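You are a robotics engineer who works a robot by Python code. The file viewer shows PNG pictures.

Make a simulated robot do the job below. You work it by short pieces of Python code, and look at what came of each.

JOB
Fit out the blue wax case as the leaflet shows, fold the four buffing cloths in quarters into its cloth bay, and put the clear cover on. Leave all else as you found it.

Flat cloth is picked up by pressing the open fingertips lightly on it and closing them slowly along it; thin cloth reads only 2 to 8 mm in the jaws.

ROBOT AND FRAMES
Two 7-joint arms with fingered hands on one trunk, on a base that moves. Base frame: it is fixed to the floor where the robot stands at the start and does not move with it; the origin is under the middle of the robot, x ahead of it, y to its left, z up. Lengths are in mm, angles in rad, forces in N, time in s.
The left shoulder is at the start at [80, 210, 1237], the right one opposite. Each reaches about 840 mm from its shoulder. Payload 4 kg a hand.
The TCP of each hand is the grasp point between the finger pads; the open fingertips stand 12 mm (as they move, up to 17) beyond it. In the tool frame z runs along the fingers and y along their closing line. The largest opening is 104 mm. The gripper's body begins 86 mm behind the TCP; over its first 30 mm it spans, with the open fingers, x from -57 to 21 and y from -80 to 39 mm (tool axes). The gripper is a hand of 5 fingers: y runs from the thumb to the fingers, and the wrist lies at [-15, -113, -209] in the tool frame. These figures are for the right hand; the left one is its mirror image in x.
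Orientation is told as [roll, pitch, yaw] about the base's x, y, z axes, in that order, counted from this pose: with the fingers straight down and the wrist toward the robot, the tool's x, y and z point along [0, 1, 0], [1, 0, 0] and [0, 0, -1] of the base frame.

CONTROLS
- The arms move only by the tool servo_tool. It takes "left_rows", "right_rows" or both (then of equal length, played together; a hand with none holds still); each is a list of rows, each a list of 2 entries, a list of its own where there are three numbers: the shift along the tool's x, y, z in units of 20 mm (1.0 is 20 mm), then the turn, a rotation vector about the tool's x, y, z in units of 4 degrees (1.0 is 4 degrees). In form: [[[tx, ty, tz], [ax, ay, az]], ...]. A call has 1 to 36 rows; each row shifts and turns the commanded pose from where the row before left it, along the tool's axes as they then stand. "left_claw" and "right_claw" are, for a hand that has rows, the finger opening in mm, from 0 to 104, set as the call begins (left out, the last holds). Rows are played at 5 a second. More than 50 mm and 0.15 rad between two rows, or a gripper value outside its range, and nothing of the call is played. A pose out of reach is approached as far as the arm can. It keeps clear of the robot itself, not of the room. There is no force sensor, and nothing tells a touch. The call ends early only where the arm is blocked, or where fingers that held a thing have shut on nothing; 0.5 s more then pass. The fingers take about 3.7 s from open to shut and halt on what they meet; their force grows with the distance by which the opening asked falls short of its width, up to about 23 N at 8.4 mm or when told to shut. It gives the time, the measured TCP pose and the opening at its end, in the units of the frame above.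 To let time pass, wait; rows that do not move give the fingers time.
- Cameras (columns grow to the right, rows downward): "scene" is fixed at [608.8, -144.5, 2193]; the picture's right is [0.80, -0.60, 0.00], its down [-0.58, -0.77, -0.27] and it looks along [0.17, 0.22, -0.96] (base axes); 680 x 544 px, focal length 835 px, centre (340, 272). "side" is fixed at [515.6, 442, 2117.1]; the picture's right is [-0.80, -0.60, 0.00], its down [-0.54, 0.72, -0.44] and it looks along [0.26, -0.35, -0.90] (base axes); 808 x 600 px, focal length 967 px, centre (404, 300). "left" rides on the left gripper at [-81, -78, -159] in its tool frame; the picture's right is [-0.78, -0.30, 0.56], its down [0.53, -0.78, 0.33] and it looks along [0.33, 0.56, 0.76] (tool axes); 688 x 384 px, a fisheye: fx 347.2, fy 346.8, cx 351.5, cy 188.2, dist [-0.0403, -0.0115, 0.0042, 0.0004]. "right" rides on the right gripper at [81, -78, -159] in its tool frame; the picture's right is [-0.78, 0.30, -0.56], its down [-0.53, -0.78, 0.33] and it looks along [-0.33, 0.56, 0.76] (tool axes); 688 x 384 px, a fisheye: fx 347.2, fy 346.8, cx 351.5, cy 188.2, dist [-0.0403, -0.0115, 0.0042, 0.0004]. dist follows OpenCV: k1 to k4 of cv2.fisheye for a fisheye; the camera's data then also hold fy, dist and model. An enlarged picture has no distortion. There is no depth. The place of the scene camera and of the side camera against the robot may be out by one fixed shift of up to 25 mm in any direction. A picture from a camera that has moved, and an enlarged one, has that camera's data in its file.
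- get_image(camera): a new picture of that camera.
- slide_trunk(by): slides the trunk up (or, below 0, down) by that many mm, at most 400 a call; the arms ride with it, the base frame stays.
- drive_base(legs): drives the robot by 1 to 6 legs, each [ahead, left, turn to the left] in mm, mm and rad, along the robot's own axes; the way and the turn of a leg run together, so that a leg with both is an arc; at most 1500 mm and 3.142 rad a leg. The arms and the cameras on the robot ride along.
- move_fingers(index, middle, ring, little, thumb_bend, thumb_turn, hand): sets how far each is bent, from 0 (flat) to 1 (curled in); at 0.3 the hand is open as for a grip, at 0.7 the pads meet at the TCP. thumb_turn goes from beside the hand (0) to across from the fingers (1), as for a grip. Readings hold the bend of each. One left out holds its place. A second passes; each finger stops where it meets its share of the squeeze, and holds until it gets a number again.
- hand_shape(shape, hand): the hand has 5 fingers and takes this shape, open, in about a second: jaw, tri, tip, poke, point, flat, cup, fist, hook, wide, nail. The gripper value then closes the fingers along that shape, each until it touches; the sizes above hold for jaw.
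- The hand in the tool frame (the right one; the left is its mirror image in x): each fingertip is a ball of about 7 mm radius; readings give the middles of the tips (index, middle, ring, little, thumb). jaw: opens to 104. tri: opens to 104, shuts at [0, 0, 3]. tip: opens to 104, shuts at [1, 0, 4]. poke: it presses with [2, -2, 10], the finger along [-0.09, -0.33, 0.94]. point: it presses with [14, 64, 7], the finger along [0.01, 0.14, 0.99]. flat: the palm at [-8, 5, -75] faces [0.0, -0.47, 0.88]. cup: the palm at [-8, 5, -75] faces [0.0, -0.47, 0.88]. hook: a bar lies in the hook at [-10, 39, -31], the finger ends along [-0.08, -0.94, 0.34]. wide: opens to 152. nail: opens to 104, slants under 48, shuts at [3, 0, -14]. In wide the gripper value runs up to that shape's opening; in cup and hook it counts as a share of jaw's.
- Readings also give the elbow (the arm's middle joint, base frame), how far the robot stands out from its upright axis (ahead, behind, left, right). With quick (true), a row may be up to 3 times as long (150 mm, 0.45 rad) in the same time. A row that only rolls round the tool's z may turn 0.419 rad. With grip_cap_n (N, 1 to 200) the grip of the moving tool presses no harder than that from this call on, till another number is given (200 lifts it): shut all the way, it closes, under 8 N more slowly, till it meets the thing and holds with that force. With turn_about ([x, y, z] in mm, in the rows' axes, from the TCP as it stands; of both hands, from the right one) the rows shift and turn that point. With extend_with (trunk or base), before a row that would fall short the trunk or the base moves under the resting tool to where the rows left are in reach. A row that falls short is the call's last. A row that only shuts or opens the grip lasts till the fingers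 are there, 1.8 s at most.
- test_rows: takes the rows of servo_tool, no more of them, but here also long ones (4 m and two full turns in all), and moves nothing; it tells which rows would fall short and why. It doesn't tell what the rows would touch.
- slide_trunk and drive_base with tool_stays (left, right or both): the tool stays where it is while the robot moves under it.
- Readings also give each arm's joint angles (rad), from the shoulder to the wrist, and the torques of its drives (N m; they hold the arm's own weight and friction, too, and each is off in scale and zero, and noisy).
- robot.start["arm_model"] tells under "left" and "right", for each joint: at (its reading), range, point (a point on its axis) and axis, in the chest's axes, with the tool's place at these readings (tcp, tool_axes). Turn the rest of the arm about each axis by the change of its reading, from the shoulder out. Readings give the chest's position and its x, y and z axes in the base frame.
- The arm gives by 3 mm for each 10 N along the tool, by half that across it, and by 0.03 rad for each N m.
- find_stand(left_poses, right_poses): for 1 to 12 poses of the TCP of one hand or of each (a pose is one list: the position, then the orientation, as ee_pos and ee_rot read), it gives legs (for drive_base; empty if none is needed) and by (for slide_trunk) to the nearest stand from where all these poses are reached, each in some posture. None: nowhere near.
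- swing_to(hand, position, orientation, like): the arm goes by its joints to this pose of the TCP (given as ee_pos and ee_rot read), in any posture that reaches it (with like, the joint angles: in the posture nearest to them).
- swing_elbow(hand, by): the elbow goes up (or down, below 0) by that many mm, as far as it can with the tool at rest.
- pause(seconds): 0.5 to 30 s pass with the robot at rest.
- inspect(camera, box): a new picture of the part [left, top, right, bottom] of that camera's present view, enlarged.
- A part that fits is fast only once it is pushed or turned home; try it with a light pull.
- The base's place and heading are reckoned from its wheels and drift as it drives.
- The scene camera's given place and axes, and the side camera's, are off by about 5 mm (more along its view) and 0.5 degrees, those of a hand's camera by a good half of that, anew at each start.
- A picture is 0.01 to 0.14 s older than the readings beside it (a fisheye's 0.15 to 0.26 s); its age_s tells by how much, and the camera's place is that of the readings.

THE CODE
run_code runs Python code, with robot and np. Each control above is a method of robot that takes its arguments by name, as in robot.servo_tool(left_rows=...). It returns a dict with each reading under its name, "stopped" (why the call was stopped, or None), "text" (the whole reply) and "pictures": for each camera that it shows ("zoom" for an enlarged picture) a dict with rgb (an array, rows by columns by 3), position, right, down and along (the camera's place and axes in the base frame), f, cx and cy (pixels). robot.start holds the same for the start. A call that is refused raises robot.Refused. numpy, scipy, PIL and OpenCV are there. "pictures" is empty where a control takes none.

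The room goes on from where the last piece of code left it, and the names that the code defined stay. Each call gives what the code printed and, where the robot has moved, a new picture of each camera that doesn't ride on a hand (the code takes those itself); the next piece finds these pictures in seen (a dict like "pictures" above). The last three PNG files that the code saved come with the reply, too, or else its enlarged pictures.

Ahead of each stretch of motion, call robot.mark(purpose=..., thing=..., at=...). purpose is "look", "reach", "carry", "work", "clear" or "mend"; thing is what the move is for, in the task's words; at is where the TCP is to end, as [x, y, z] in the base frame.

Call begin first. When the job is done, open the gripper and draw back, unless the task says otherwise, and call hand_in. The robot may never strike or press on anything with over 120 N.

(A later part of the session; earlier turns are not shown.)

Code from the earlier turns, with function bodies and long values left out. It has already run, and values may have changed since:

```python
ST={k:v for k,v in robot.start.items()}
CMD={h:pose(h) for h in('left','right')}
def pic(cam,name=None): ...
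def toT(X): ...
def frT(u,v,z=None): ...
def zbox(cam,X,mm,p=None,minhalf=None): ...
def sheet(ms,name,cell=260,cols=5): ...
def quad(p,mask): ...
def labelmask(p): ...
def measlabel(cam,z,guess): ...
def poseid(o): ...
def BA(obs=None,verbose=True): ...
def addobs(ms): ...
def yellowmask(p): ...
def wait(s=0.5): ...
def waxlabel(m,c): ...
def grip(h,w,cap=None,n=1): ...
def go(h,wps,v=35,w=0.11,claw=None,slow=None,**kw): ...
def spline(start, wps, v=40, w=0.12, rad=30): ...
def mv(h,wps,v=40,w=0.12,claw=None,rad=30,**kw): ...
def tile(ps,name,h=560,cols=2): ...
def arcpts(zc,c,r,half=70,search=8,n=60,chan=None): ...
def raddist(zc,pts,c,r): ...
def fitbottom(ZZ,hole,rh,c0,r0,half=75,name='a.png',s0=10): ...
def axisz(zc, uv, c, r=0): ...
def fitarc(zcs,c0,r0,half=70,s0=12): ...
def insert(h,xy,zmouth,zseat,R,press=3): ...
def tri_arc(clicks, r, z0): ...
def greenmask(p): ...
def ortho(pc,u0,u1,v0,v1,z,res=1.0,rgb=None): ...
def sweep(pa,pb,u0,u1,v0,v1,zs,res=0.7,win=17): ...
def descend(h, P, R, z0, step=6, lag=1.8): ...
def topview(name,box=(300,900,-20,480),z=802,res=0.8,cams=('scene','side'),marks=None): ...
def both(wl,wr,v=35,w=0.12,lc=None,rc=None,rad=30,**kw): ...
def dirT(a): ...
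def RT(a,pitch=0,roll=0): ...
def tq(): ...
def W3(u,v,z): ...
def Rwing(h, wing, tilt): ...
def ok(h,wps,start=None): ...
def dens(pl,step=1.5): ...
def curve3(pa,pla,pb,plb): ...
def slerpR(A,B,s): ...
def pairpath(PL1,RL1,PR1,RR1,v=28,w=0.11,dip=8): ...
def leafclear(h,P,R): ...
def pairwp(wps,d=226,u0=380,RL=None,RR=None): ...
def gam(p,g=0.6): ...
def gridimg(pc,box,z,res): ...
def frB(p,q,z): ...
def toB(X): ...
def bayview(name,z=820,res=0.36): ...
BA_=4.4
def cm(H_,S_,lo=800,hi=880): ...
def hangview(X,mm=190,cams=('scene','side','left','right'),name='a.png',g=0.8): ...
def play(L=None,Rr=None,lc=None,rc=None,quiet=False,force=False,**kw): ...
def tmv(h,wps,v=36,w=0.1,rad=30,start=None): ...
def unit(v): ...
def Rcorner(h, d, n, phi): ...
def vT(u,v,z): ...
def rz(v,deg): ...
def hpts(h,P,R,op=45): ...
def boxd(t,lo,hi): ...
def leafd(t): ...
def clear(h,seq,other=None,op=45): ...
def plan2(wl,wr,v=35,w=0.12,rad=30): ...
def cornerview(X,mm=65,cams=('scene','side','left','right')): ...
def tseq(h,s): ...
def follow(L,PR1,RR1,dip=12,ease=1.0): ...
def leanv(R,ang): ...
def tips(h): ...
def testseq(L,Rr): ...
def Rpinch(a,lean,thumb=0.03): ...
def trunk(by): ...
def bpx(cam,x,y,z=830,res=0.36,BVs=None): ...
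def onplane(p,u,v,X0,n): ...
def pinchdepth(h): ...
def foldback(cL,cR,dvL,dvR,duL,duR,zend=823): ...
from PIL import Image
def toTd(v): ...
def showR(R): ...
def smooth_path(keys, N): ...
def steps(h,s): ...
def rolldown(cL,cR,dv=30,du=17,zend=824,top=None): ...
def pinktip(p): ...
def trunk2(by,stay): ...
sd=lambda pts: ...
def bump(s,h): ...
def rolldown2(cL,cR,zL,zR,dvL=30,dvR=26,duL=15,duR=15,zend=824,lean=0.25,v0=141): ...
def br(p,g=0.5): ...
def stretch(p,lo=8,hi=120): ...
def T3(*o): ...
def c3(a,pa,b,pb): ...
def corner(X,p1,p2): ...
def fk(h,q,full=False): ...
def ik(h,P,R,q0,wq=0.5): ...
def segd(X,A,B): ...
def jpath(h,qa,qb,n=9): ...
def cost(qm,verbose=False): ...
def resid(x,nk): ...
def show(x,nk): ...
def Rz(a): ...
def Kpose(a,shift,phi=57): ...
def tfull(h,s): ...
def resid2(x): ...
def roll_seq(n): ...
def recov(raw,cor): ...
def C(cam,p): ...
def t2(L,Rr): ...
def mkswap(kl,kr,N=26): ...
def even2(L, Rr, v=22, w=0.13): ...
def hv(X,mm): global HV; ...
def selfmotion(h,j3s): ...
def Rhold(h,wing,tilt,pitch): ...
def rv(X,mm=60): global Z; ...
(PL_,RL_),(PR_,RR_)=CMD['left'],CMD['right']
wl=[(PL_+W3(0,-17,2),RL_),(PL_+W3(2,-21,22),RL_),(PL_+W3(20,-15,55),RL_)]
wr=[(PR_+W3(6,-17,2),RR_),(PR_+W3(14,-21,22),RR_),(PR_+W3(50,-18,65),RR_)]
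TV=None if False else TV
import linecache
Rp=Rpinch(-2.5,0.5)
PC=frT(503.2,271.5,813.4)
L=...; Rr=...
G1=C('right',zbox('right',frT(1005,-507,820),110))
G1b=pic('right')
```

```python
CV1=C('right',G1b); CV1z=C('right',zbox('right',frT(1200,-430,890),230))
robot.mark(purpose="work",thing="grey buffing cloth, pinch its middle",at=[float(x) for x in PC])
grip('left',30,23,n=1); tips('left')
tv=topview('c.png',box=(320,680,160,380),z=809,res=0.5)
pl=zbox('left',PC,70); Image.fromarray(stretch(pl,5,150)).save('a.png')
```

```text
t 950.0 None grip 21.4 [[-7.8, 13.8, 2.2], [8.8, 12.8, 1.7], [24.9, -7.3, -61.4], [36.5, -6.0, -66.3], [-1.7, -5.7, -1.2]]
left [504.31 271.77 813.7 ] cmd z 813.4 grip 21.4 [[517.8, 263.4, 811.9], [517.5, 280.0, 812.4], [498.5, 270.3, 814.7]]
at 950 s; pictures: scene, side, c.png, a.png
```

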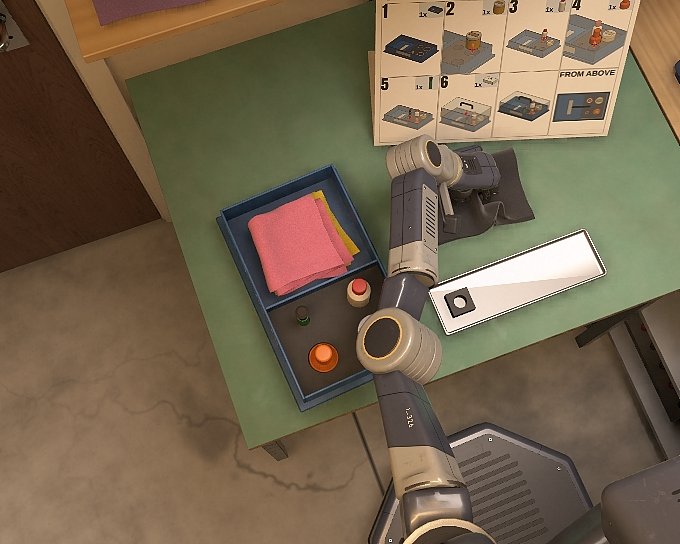

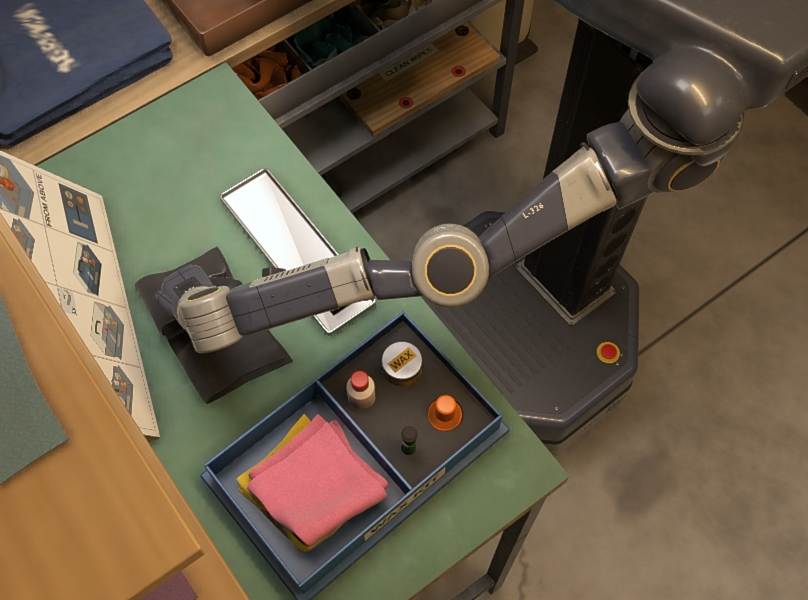

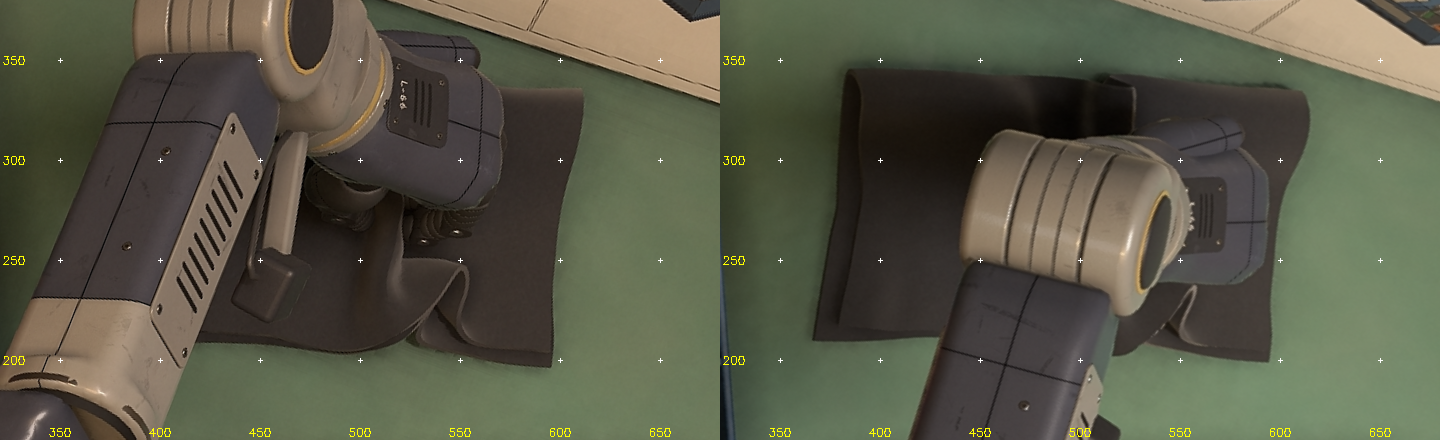

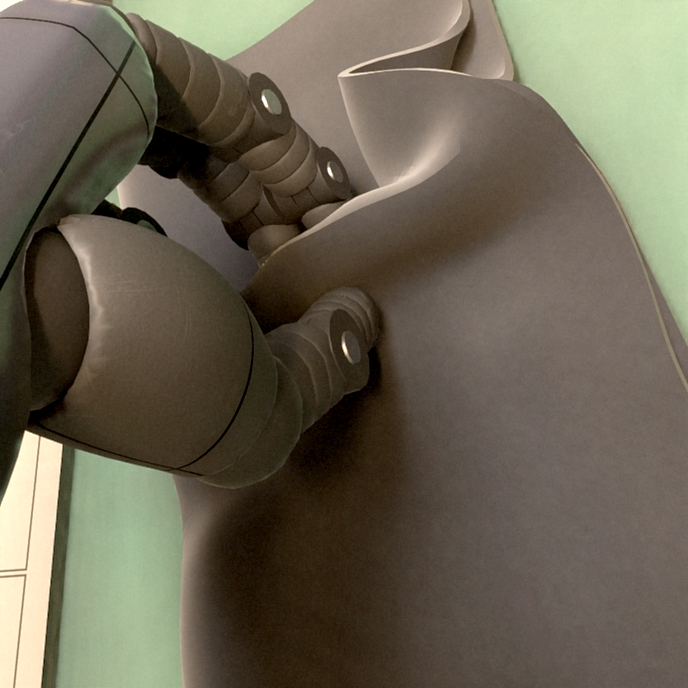

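```python
bv=bayview('c.png',z=832)
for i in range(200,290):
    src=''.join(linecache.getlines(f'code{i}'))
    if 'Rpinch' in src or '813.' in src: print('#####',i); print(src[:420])
```

```text
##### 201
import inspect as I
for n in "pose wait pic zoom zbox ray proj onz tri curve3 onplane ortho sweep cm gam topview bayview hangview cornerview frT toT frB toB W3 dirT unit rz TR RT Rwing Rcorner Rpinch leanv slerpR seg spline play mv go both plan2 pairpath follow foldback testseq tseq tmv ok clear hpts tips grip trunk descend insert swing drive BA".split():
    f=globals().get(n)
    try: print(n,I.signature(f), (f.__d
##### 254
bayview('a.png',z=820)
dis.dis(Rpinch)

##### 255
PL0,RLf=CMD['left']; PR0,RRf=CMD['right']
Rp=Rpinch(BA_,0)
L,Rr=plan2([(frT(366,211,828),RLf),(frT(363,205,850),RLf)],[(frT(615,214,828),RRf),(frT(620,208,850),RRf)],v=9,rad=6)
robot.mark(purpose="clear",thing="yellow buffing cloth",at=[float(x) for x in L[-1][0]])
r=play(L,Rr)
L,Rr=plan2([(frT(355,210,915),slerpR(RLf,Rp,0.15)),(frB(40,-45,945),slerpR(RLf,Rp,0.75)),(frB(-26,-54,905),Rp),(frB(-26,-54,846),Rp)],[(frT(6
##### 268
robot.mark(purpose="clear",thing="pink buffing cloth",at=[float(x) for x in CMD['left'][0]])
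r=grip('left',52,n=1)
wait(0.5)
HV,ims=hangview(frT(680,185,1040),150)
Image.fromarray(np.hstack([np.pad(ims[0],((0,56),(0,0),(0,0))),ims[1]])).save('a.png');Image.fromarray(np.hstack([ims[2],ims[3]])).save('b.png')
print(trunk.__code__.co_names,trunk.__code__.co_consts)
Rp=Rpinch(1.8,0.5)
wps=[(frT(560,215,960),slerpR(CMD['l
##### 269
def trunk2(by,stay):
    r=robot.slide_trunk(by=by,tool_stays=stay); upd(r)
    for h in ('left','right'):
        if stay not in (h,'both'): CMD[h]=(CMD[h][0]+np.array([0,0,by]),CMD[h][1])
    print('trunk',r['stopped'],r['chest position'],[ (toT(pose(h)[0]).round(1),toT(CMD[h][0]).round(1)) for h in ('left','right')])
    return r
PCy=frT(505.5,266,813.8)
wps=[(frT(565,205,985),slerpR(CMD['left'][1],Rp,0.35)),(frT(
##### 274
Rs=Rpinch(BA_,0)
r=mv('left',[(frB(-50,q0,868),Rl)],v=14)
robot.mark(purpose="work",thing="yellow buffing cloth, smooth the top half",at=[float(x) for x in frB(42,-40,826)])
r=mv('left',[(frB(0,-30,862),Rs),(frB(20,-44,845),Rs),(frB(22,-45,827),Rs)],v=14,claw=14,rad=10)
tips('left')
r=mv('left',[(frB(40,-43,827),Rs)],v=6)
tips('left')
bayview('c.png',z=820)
at 950 s; pictures: c.png
```

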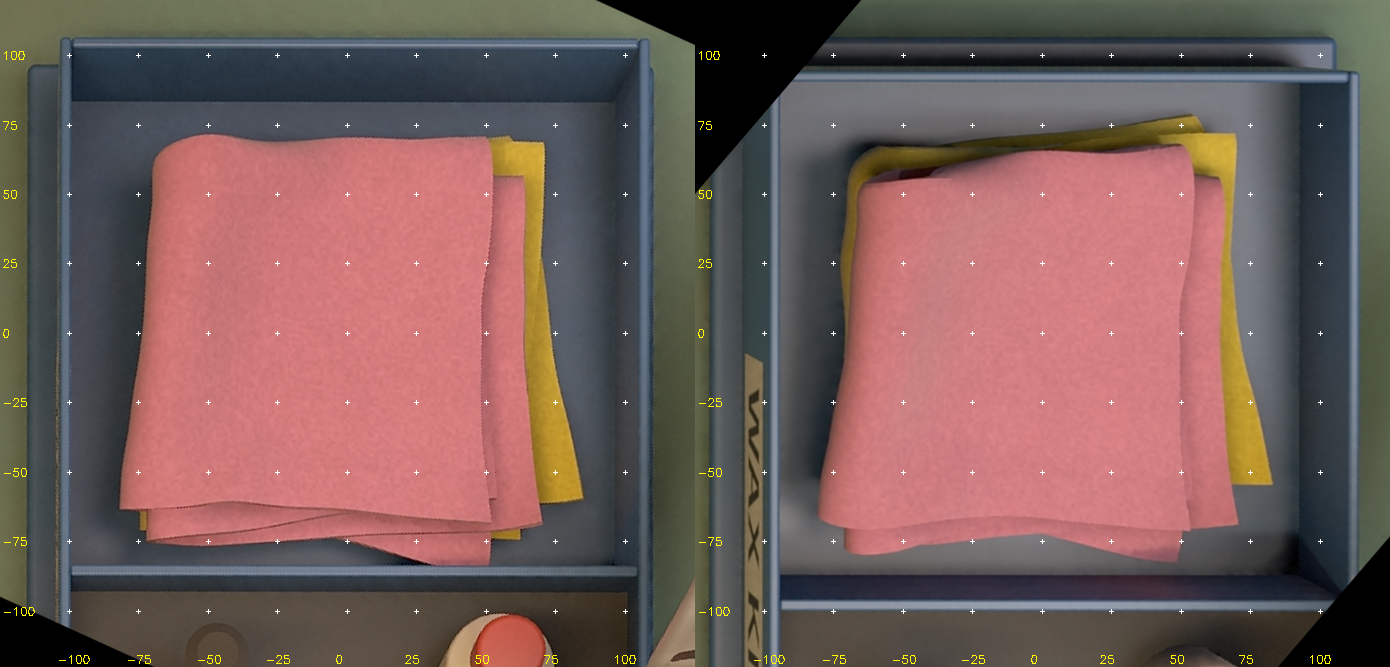

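```python
grip('left',0,18,n=1); tips('left')
robot.mark(purpose="work",thing="grey buffing cloth, second fold",at=[float(x) for x in frT(480,275,985)])
mv('left',[(frT(503,271.5,850),Rp),(frT(480,275,985),Rp)],v=17,rad=10)
wait(0.7); tips('left')
hv(frT(480,275,910),120)
```

```text
t 951.2 None grip 10.1 [[-8.0, 9.2, 3.2], [8.9, 8.7, 2.8], [24.8, -5.4, -64.7], [36.7, -5.5, -69.7], [-1.1, -8.6, 1.3]]
left [504.39 271.48 814.7 ] cmd z 813.4 grip 10.1 [[513.3, 263.1, 811.7], [513.5, 280.0, 812.2], [495.8, 270.8, 813.1]]
t 954.1 stopped: None
  left [1070.8  144.4  985.4] [0.007, -0.03, -0.332] grip 5.8
left [480.77 274.78 985.8 ] cmd z 985.0 grip 5.8 [[488.9, 265.4, 982.2], [488.7, 282.6, 983.1], [471.8, 273.9, 983.5]]
right none
at 955 s; pictures: scene, side, a.png, b.png
```

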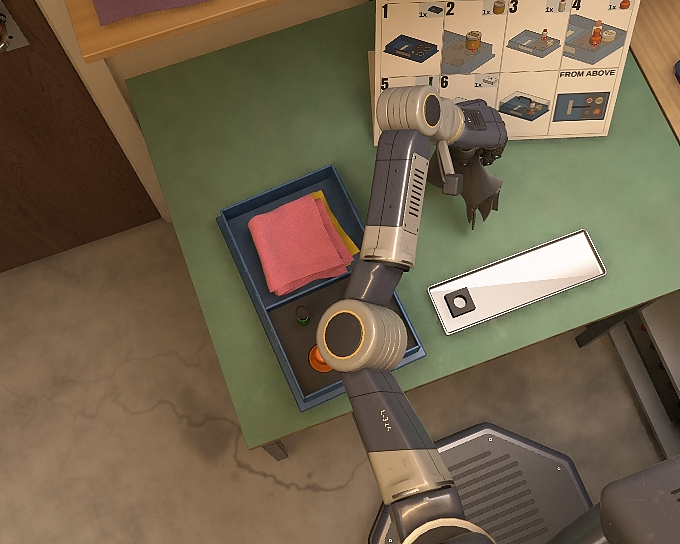

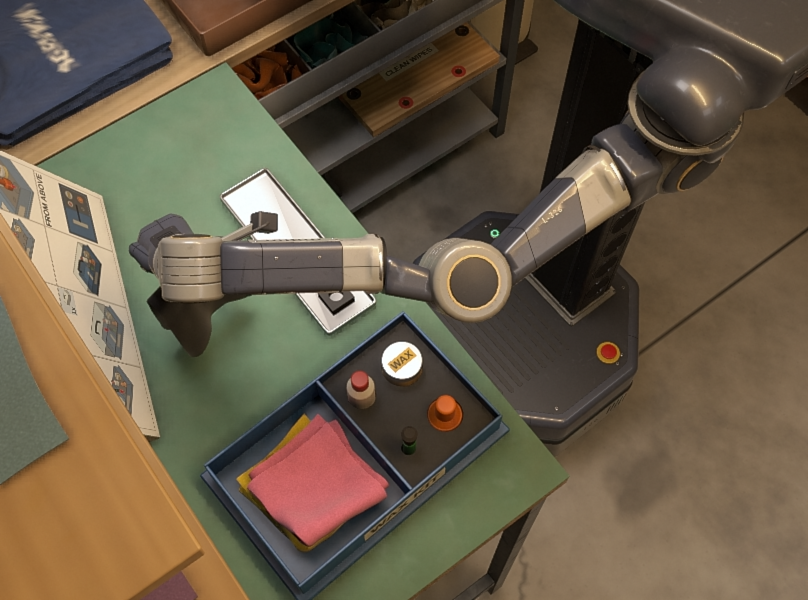

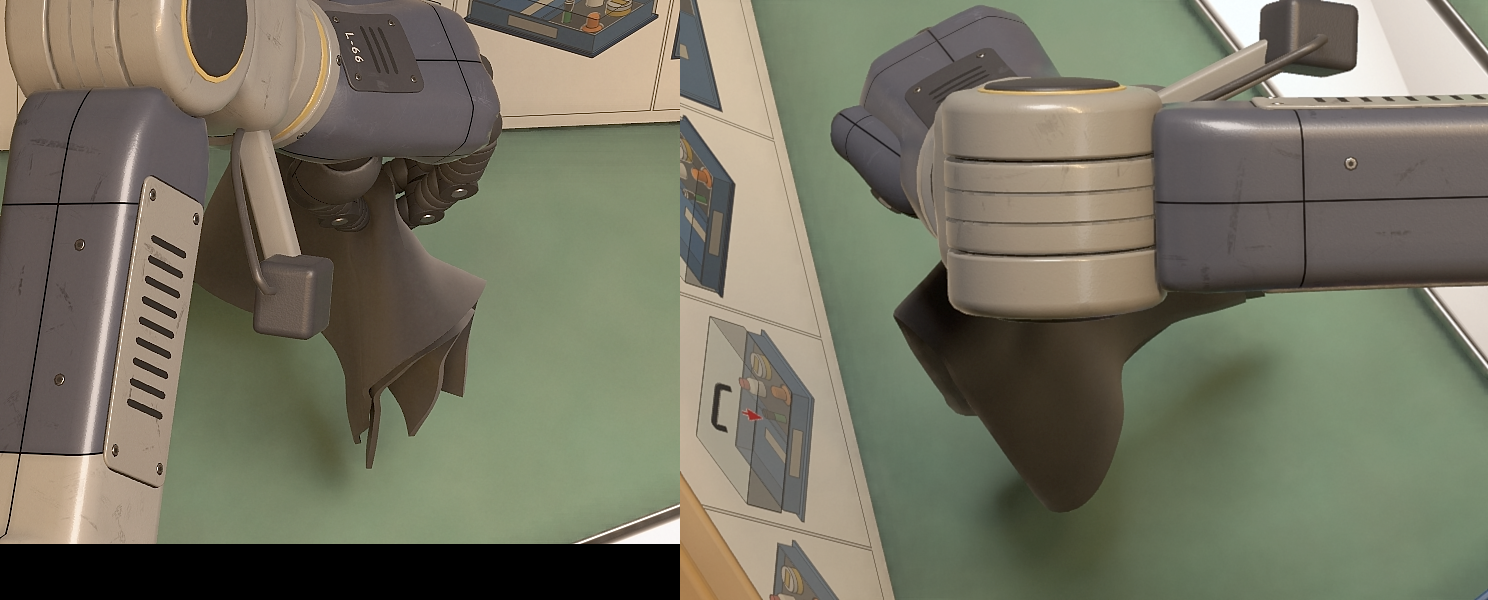

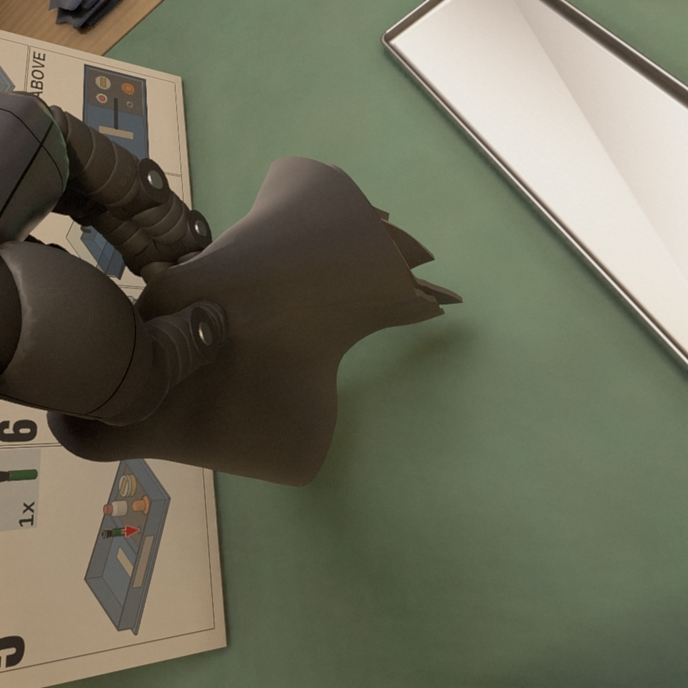

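```python
q0=-1
wps=[(frB(185,q0-2,958),RT(BA_,-0.05)),(frB(105,q0,943),RT(BA_,-0.15)),(frB(40,q0,918),RT(BA_,-0.2)),(frB(-22,q0,898),RT(BA_,-0.2)),(frB(-40,q0,881),RT(BA_,-0.17))]
s=spline(CMD['left'],wps,v=19,w=0.1,rad=20); print(len(s),tseq('left',s+[(frB(-45,q0,860),RT(BA_,-0.15))]),clear('left',s))
robot.mark(purpose="carry",thing="grey buffing cloth, into the cloth bay",at=[float(x) for x in frB(-44,q0,865)])
r=play(L=s)
wait(0.5)
bv=bayview('c.png',z=845)
CV=cornerview(frB(20,q0,850),110,cams=('scene','side','left','left'))
```

```text
20 ok {'table': 62, 'case': 3, 'parts': 85, 'shelf': 109}
t 959.5 stopped: None
  left [762.7 248.5 881.5] [0.004, -0.166, -0.213] grip 5.2
at 960 s; pictures: scene, side, c.png, a.png, b.png
```

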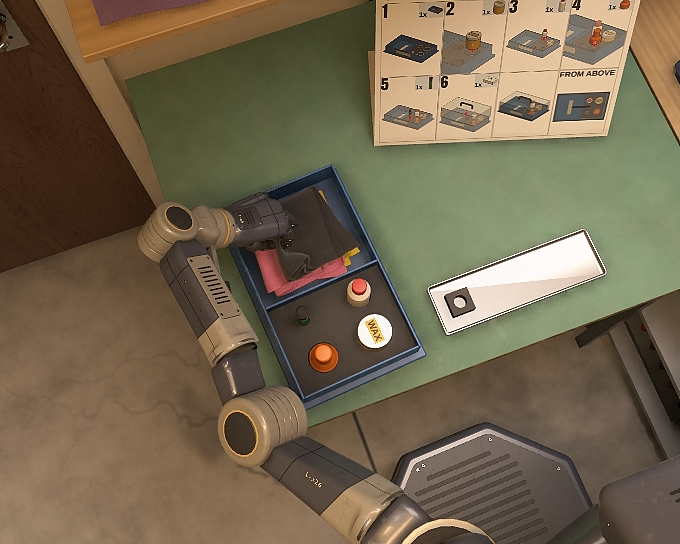

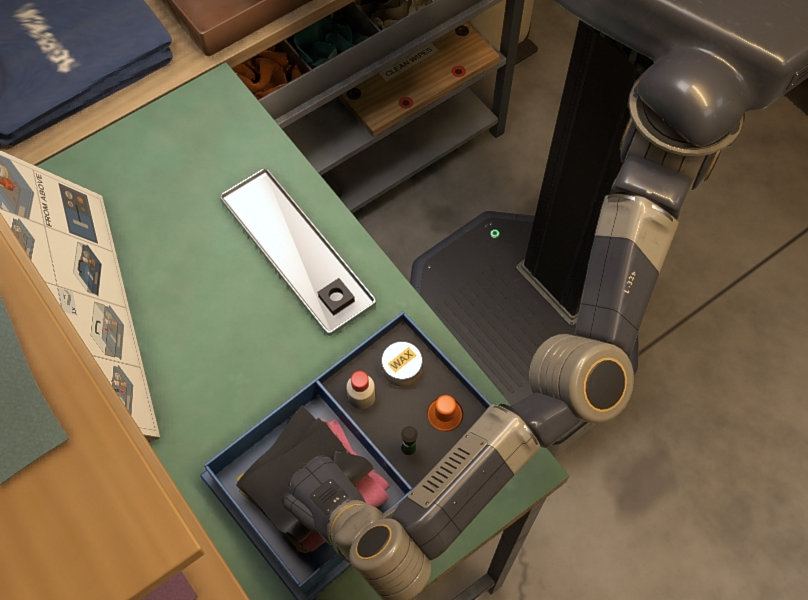

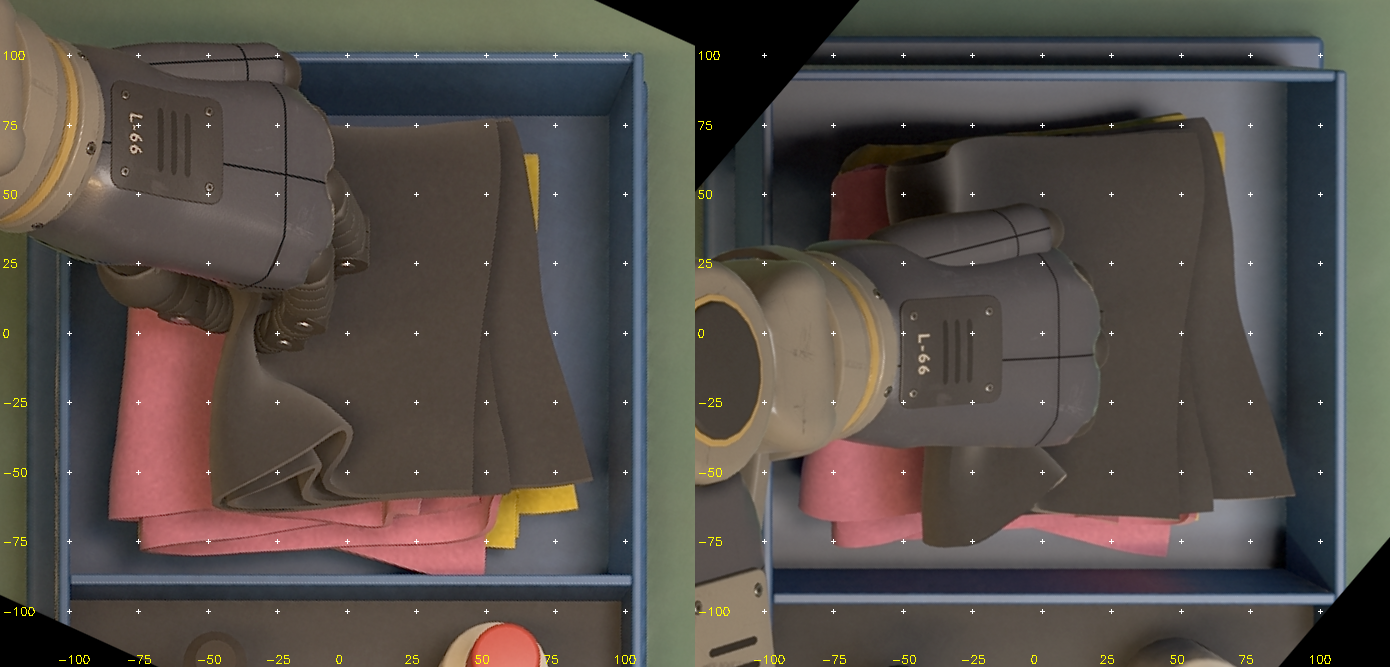

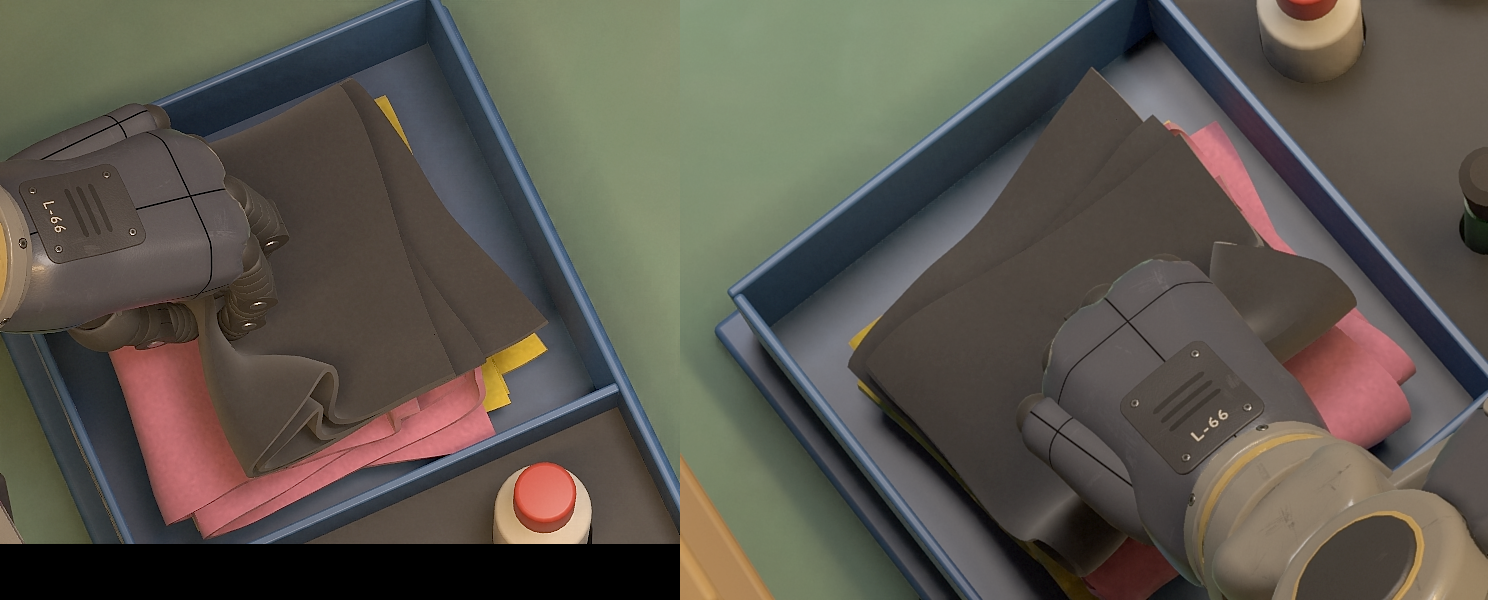

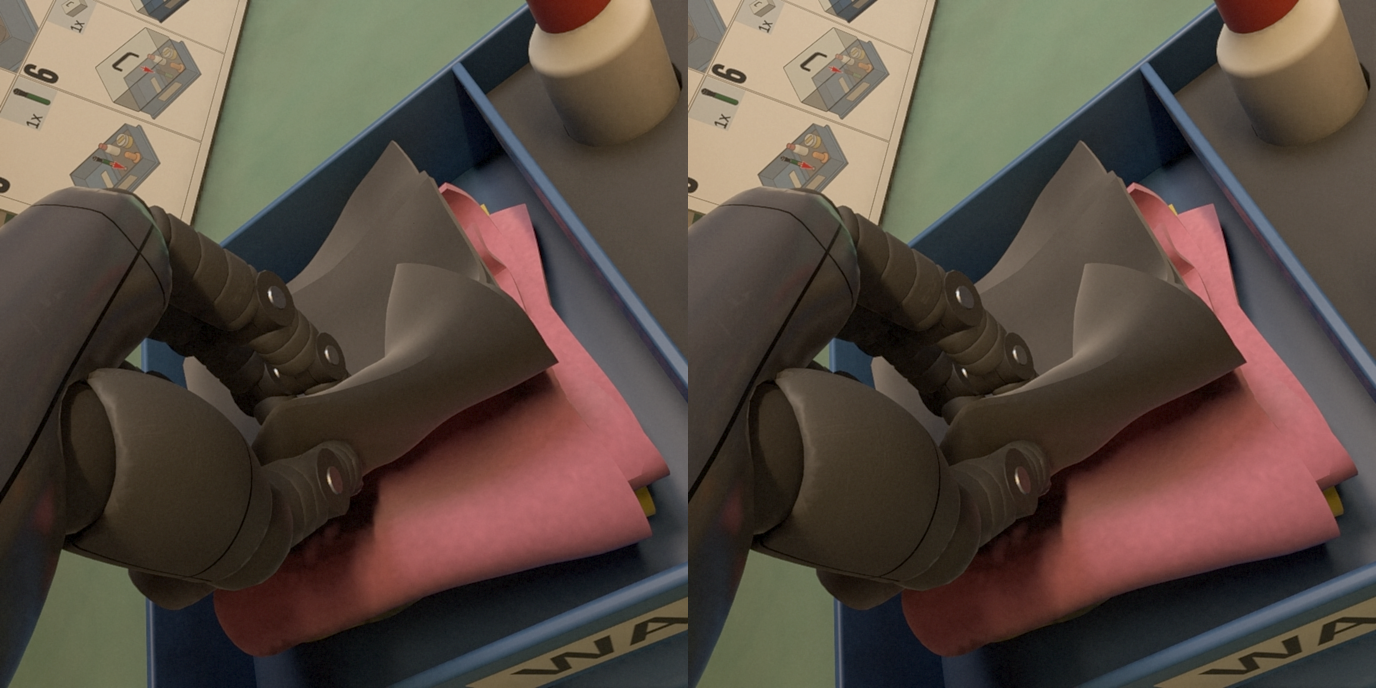

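```python
Rl=RT(BA_-2,-0.15)
mv('left',[(frB(-43,q0,872),RT(BA_-1,-0.16)),(frB(-45,q0,863),Rl)],v=8,rad=5)
robot.mark(purpose="clear",thing="grey buffing cloth",at=[float(x) for x in frB(-45,q0,900)])
grip('left',28,n=1); wait(0.5); tips('left')
pl=zbox('left',frB(-25,q0,855),80); Image.fromarray(stretch(pl,5,170)).save('a.png')
bv=bayview('c.png',z=845)
```

```text
t 961.2 stopped: None
  left [758.5 249.6 863.2] [0.0, -0.152, -0.246] grip 5.2
t 962.5 None grip 30.2 [[-9.5, 20.6, 4.5], [7.9, 20.7, 4.7], [24.5, -6.6, -55.5], [36.7, -8.5, -63.5], [0.3, -22.4, 2.6]]
left [151.1  286.88 863.2 ] cmd z 863.0 grip 30.2 [[172.5, 278.3, 861.8], [171.9, 295.7, 861.6], [129.3, 286.2, 857.3]]
at 963 s; pictures: scene, side, a.png, c.png
```

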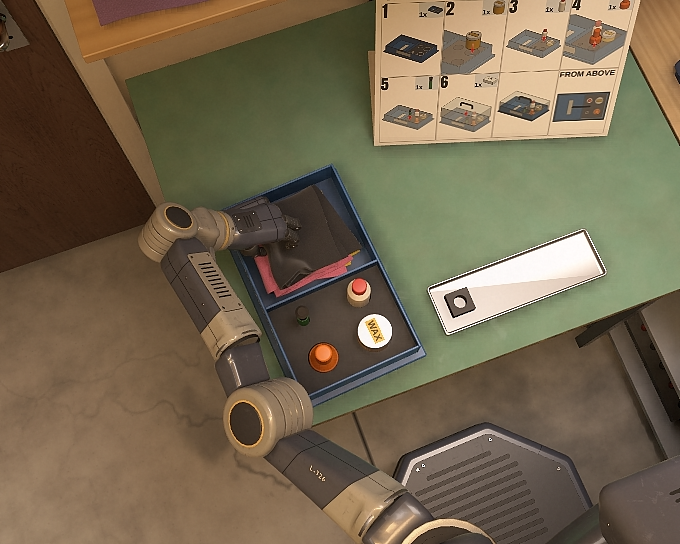

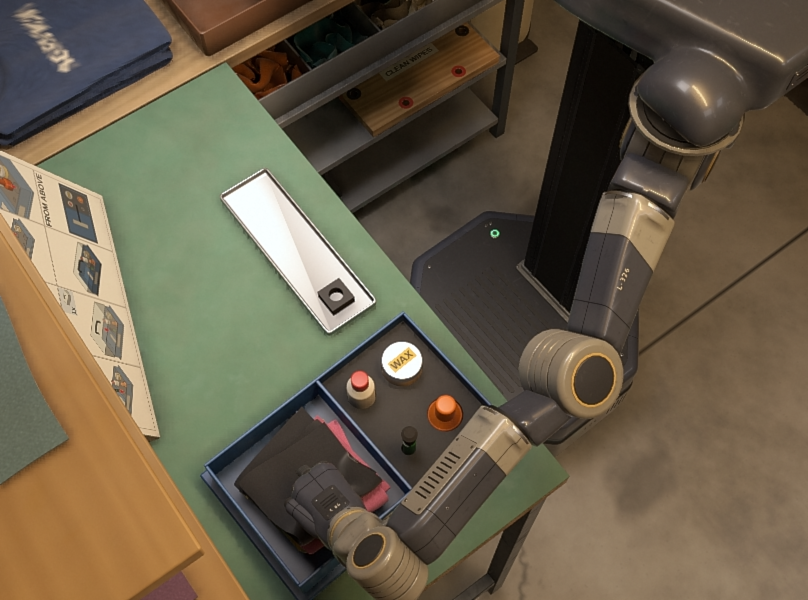

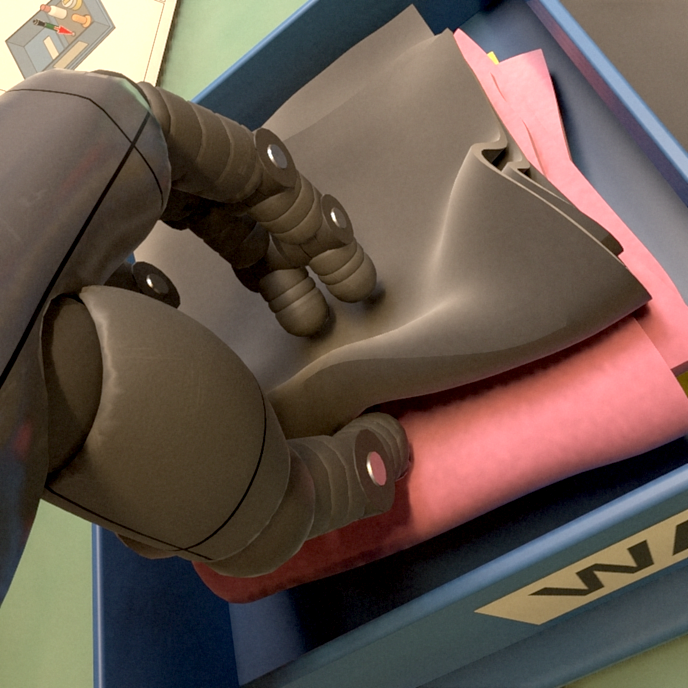

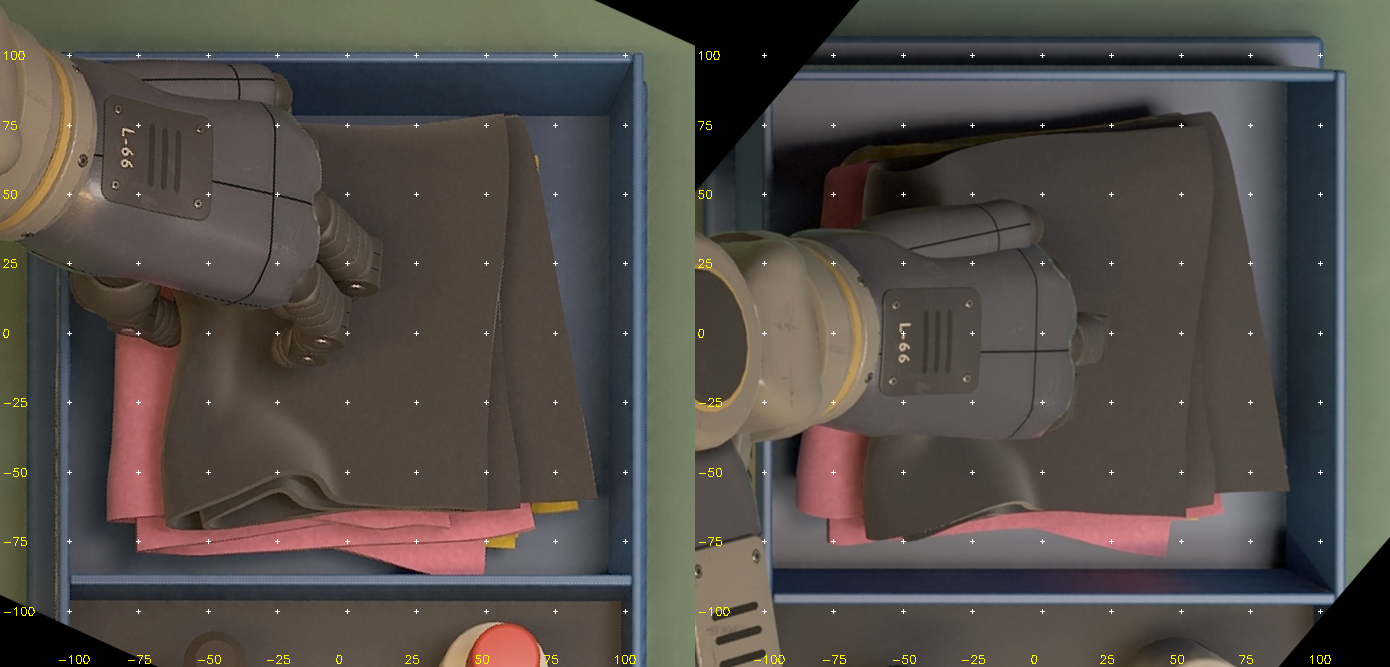

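```python
Rs=Rpinch(BA_+30,0)
print(tmv('left',[(frB(-47,q0,880),Rl),(frB(-44,q0,900),Rl),(frB(-5,-28,895),Rs),(frB(12,-36,873),Rs),(frB(12,-36,854),Rs),(frB(34,-36,854),Rs)],v=16))
mv('left',[(frB(-47,q0,880),Rl),(frB(-44,q0,900),Rl)],v=13,rad=6)
robot.mark(purpose="work",thing="grey buffing cloth, smooth the top half",at=[float(x) for x in frB(32,-36,853)])
mv('left',[(frB(-5,-28,895),Rs),(frB(12,-36,873),Rs),(frB(12,-36,853.5),Rs)],v=16,claw=12,rad=10)
tips('left')
mv('left',[(frB(32,-35,852.5),Rs)],v=6)
tips('left')
bv=bayview('c.png',z=845)
pl=zbox('left',frB(20,-20,848),90); Image.fromarray(stretch(pl,5,170)).save('a.png')
```

```text
ok
t 964.2 stopped: None
  left [760.  249.4 900.4] [0.0, -0.15, -0.246] grip 30.2
t 967.1 stopped: None
  left [807.3 203.6 854. ] [-0.004, -0.028, 0.312] grip 11.2
left [211.   256.72 854.  ] cmd z 853.5 grip 11.2 [[226.1, 256.1, 850.1], [215.9, 271.2, 850.1], [199.8, 248.6, 850.5]]
t 968.6 stopped: None
  left [826.7 201.  852.3] [-0.004, -0.028, 0.311] grip 7.7
left [230.33 259.77 852.3 ] cmd z 852.5 grip 7.7 [[242.4, 258.3, 848.1], [233.6, 272.9, 849.0], [221.2, 253.8, 849.0]]
at 969 s; pictures: scene, side, c.png, a.png
```

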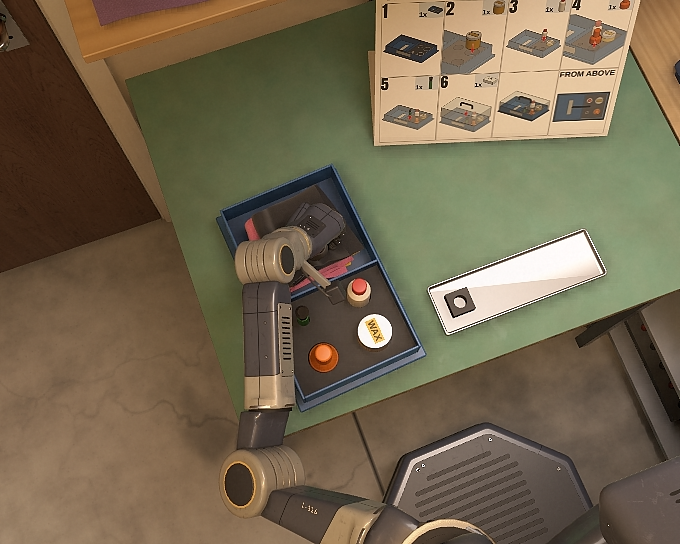

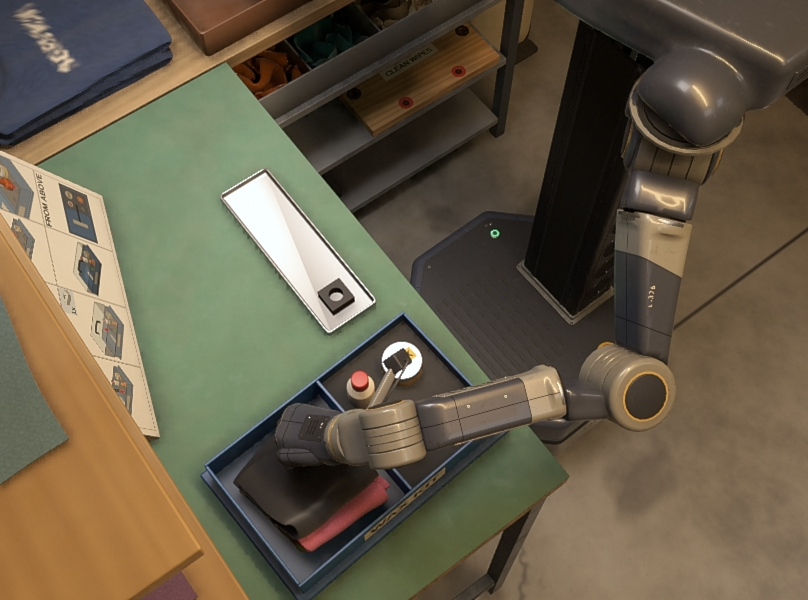

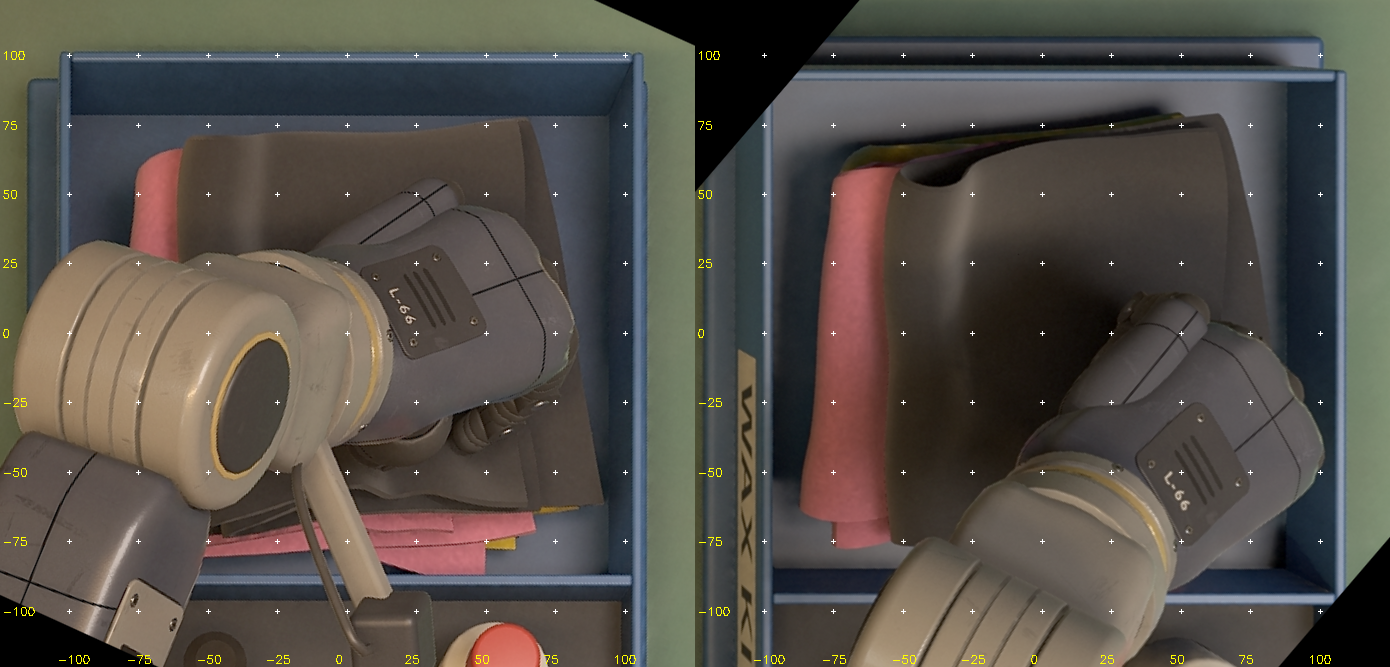

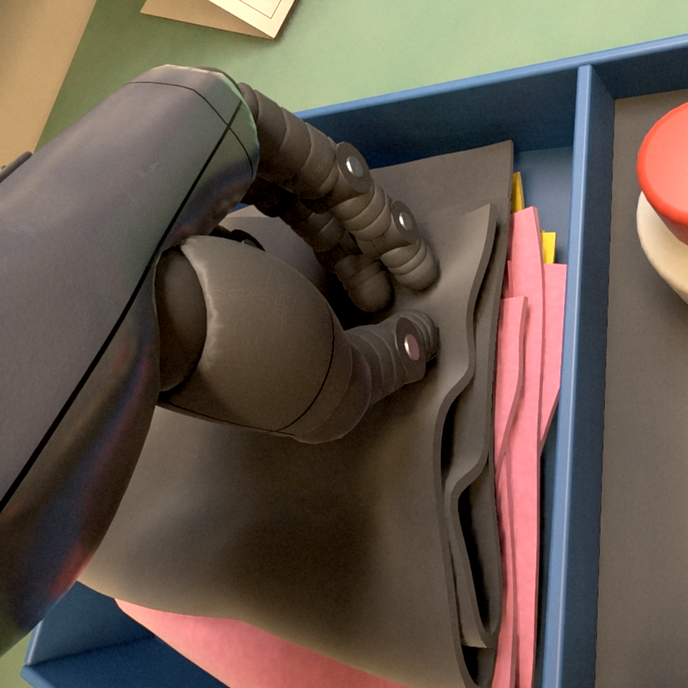

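```python
mv('left',[(frB(43,-36,851.5),Rs)],v=5)
tips('left')
bv=bayview('c.png',z=845)
pl=zbox('left',frB(30,-20,848),90); Image.fromarray(stretch(pl,5,170)).save('a.png')
```

```text
t 969.7 stopped: None
  left [836.7 197.8 851.5] [-0.004, -0.028, 0.312] grip 7.7
left [240.83 259.56 851.5 ] cmd z 851.5 grip 7.7 [[252.9, 258.1, 847.3], [244.1, 272.7, 848.2], [230.2, 253.7, 848.0]]
at 970 s; pictures: scene, side, c.png, a.png
```

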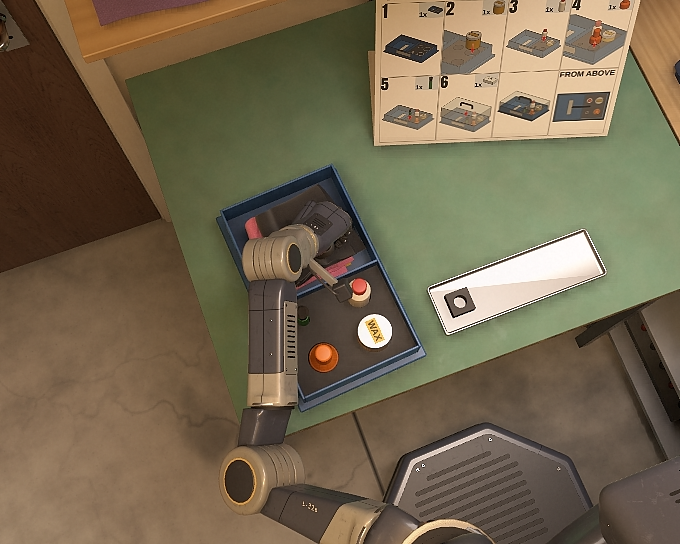

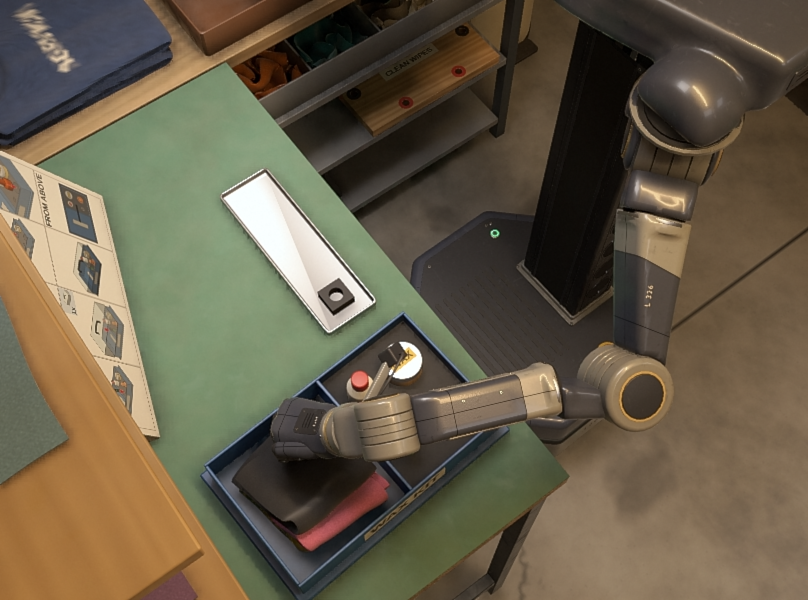

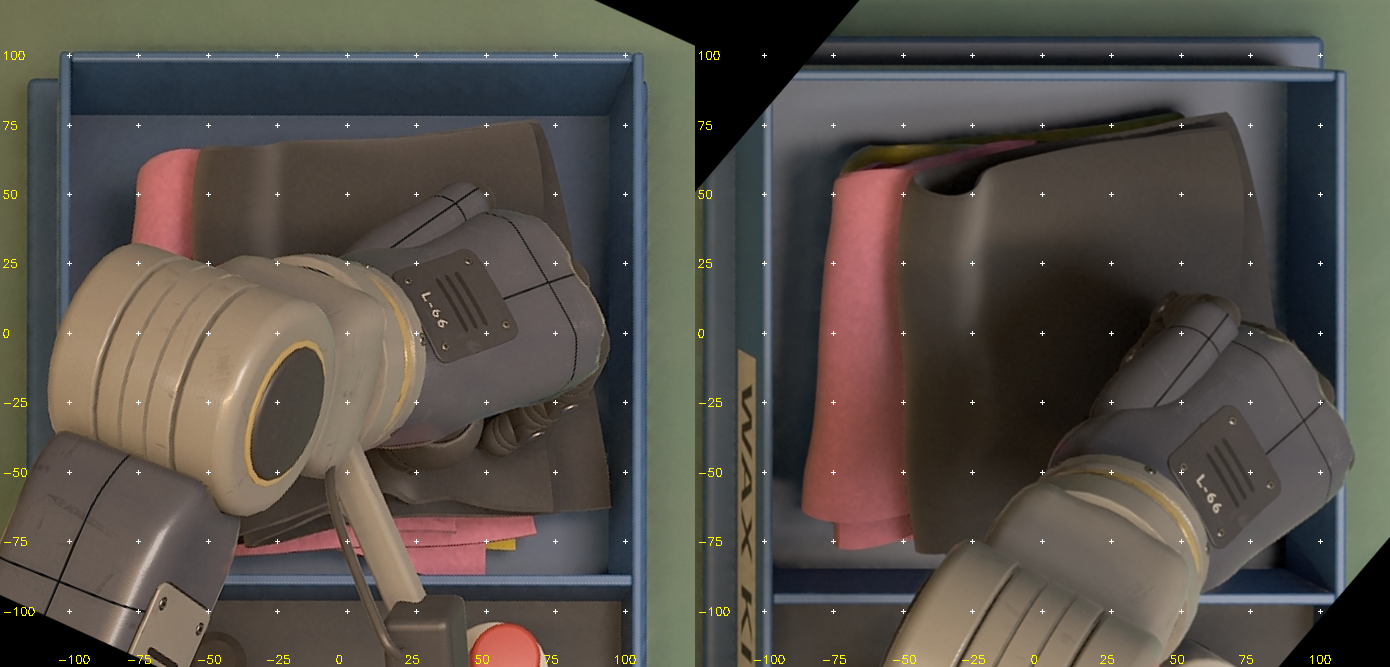

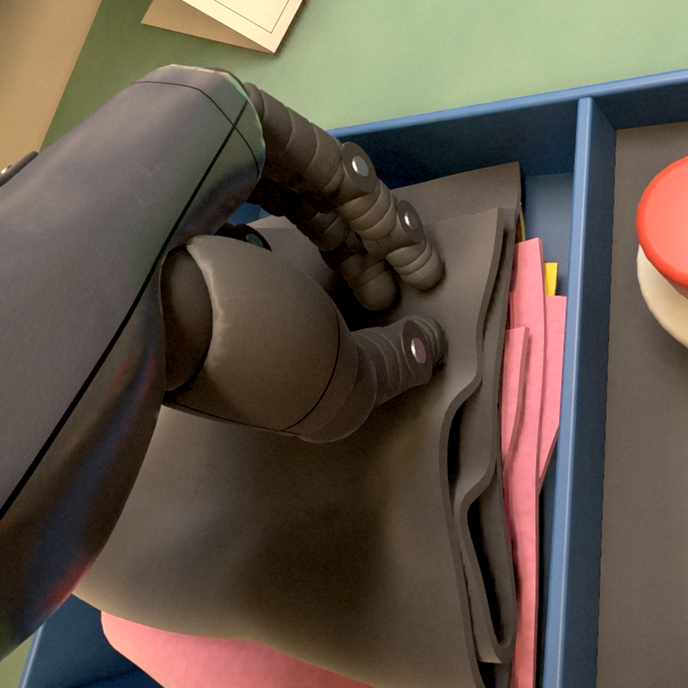

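```python
print(ST['left_joint angles'],ST['right_joint angles'])
L,Rr=plan2([(frB(43,-36,900),Rs),(frT(330,215,1000),Rwing('left',150,25))],[(frT(990,-525,930),RT(-20))],v=22,w=0.1,rad=25)
robot.mark(purpose="reach",thing="green buffing cloth",at=[float(x) for x in Rr[-1][0]])
play(L,Rr,lc=34)
print(ST['left_joint angles'],ST['right_joint angles'])
G3=C('right',zbox('right',frT(1005,-507,830),100))
Image.fromarray(np.hstack([stretch(G1,8,170),stretch(G3,8,170)])).save('a.png')
CV2=C('right',pic('right')); Image.fromarray(CV2['rgb']).save('b.png')
bv=bayview('c.png',z=845)
```

```text
[0.639, 1.019, -1.122, 1.19, 1.3, -1.178, -0.681] [1.258, 1.623, 1.426, 1.918, -1.044, -1.522, -1.307]
10 rows True L {'table': 48, 'case': -8, 'parts': 26} R {}
t 972.3 stopped: None
  left [910.6 130.1 999.8] [-0.438, 0.002, 0.763] grip 34.6
  right [1332.1 -766.2  932.4] [-0.005, 0.0, -0.637] grip 35.8
[0.567, 1.166, -0.986, 1.452, 1.34, -1.342, 0.269] [1.525, 1.496, 1.59, 1.672, -0.874, -1.367, -1.319]
at 972 s; pictures: scene, side, a.png, b.png, c.png
```

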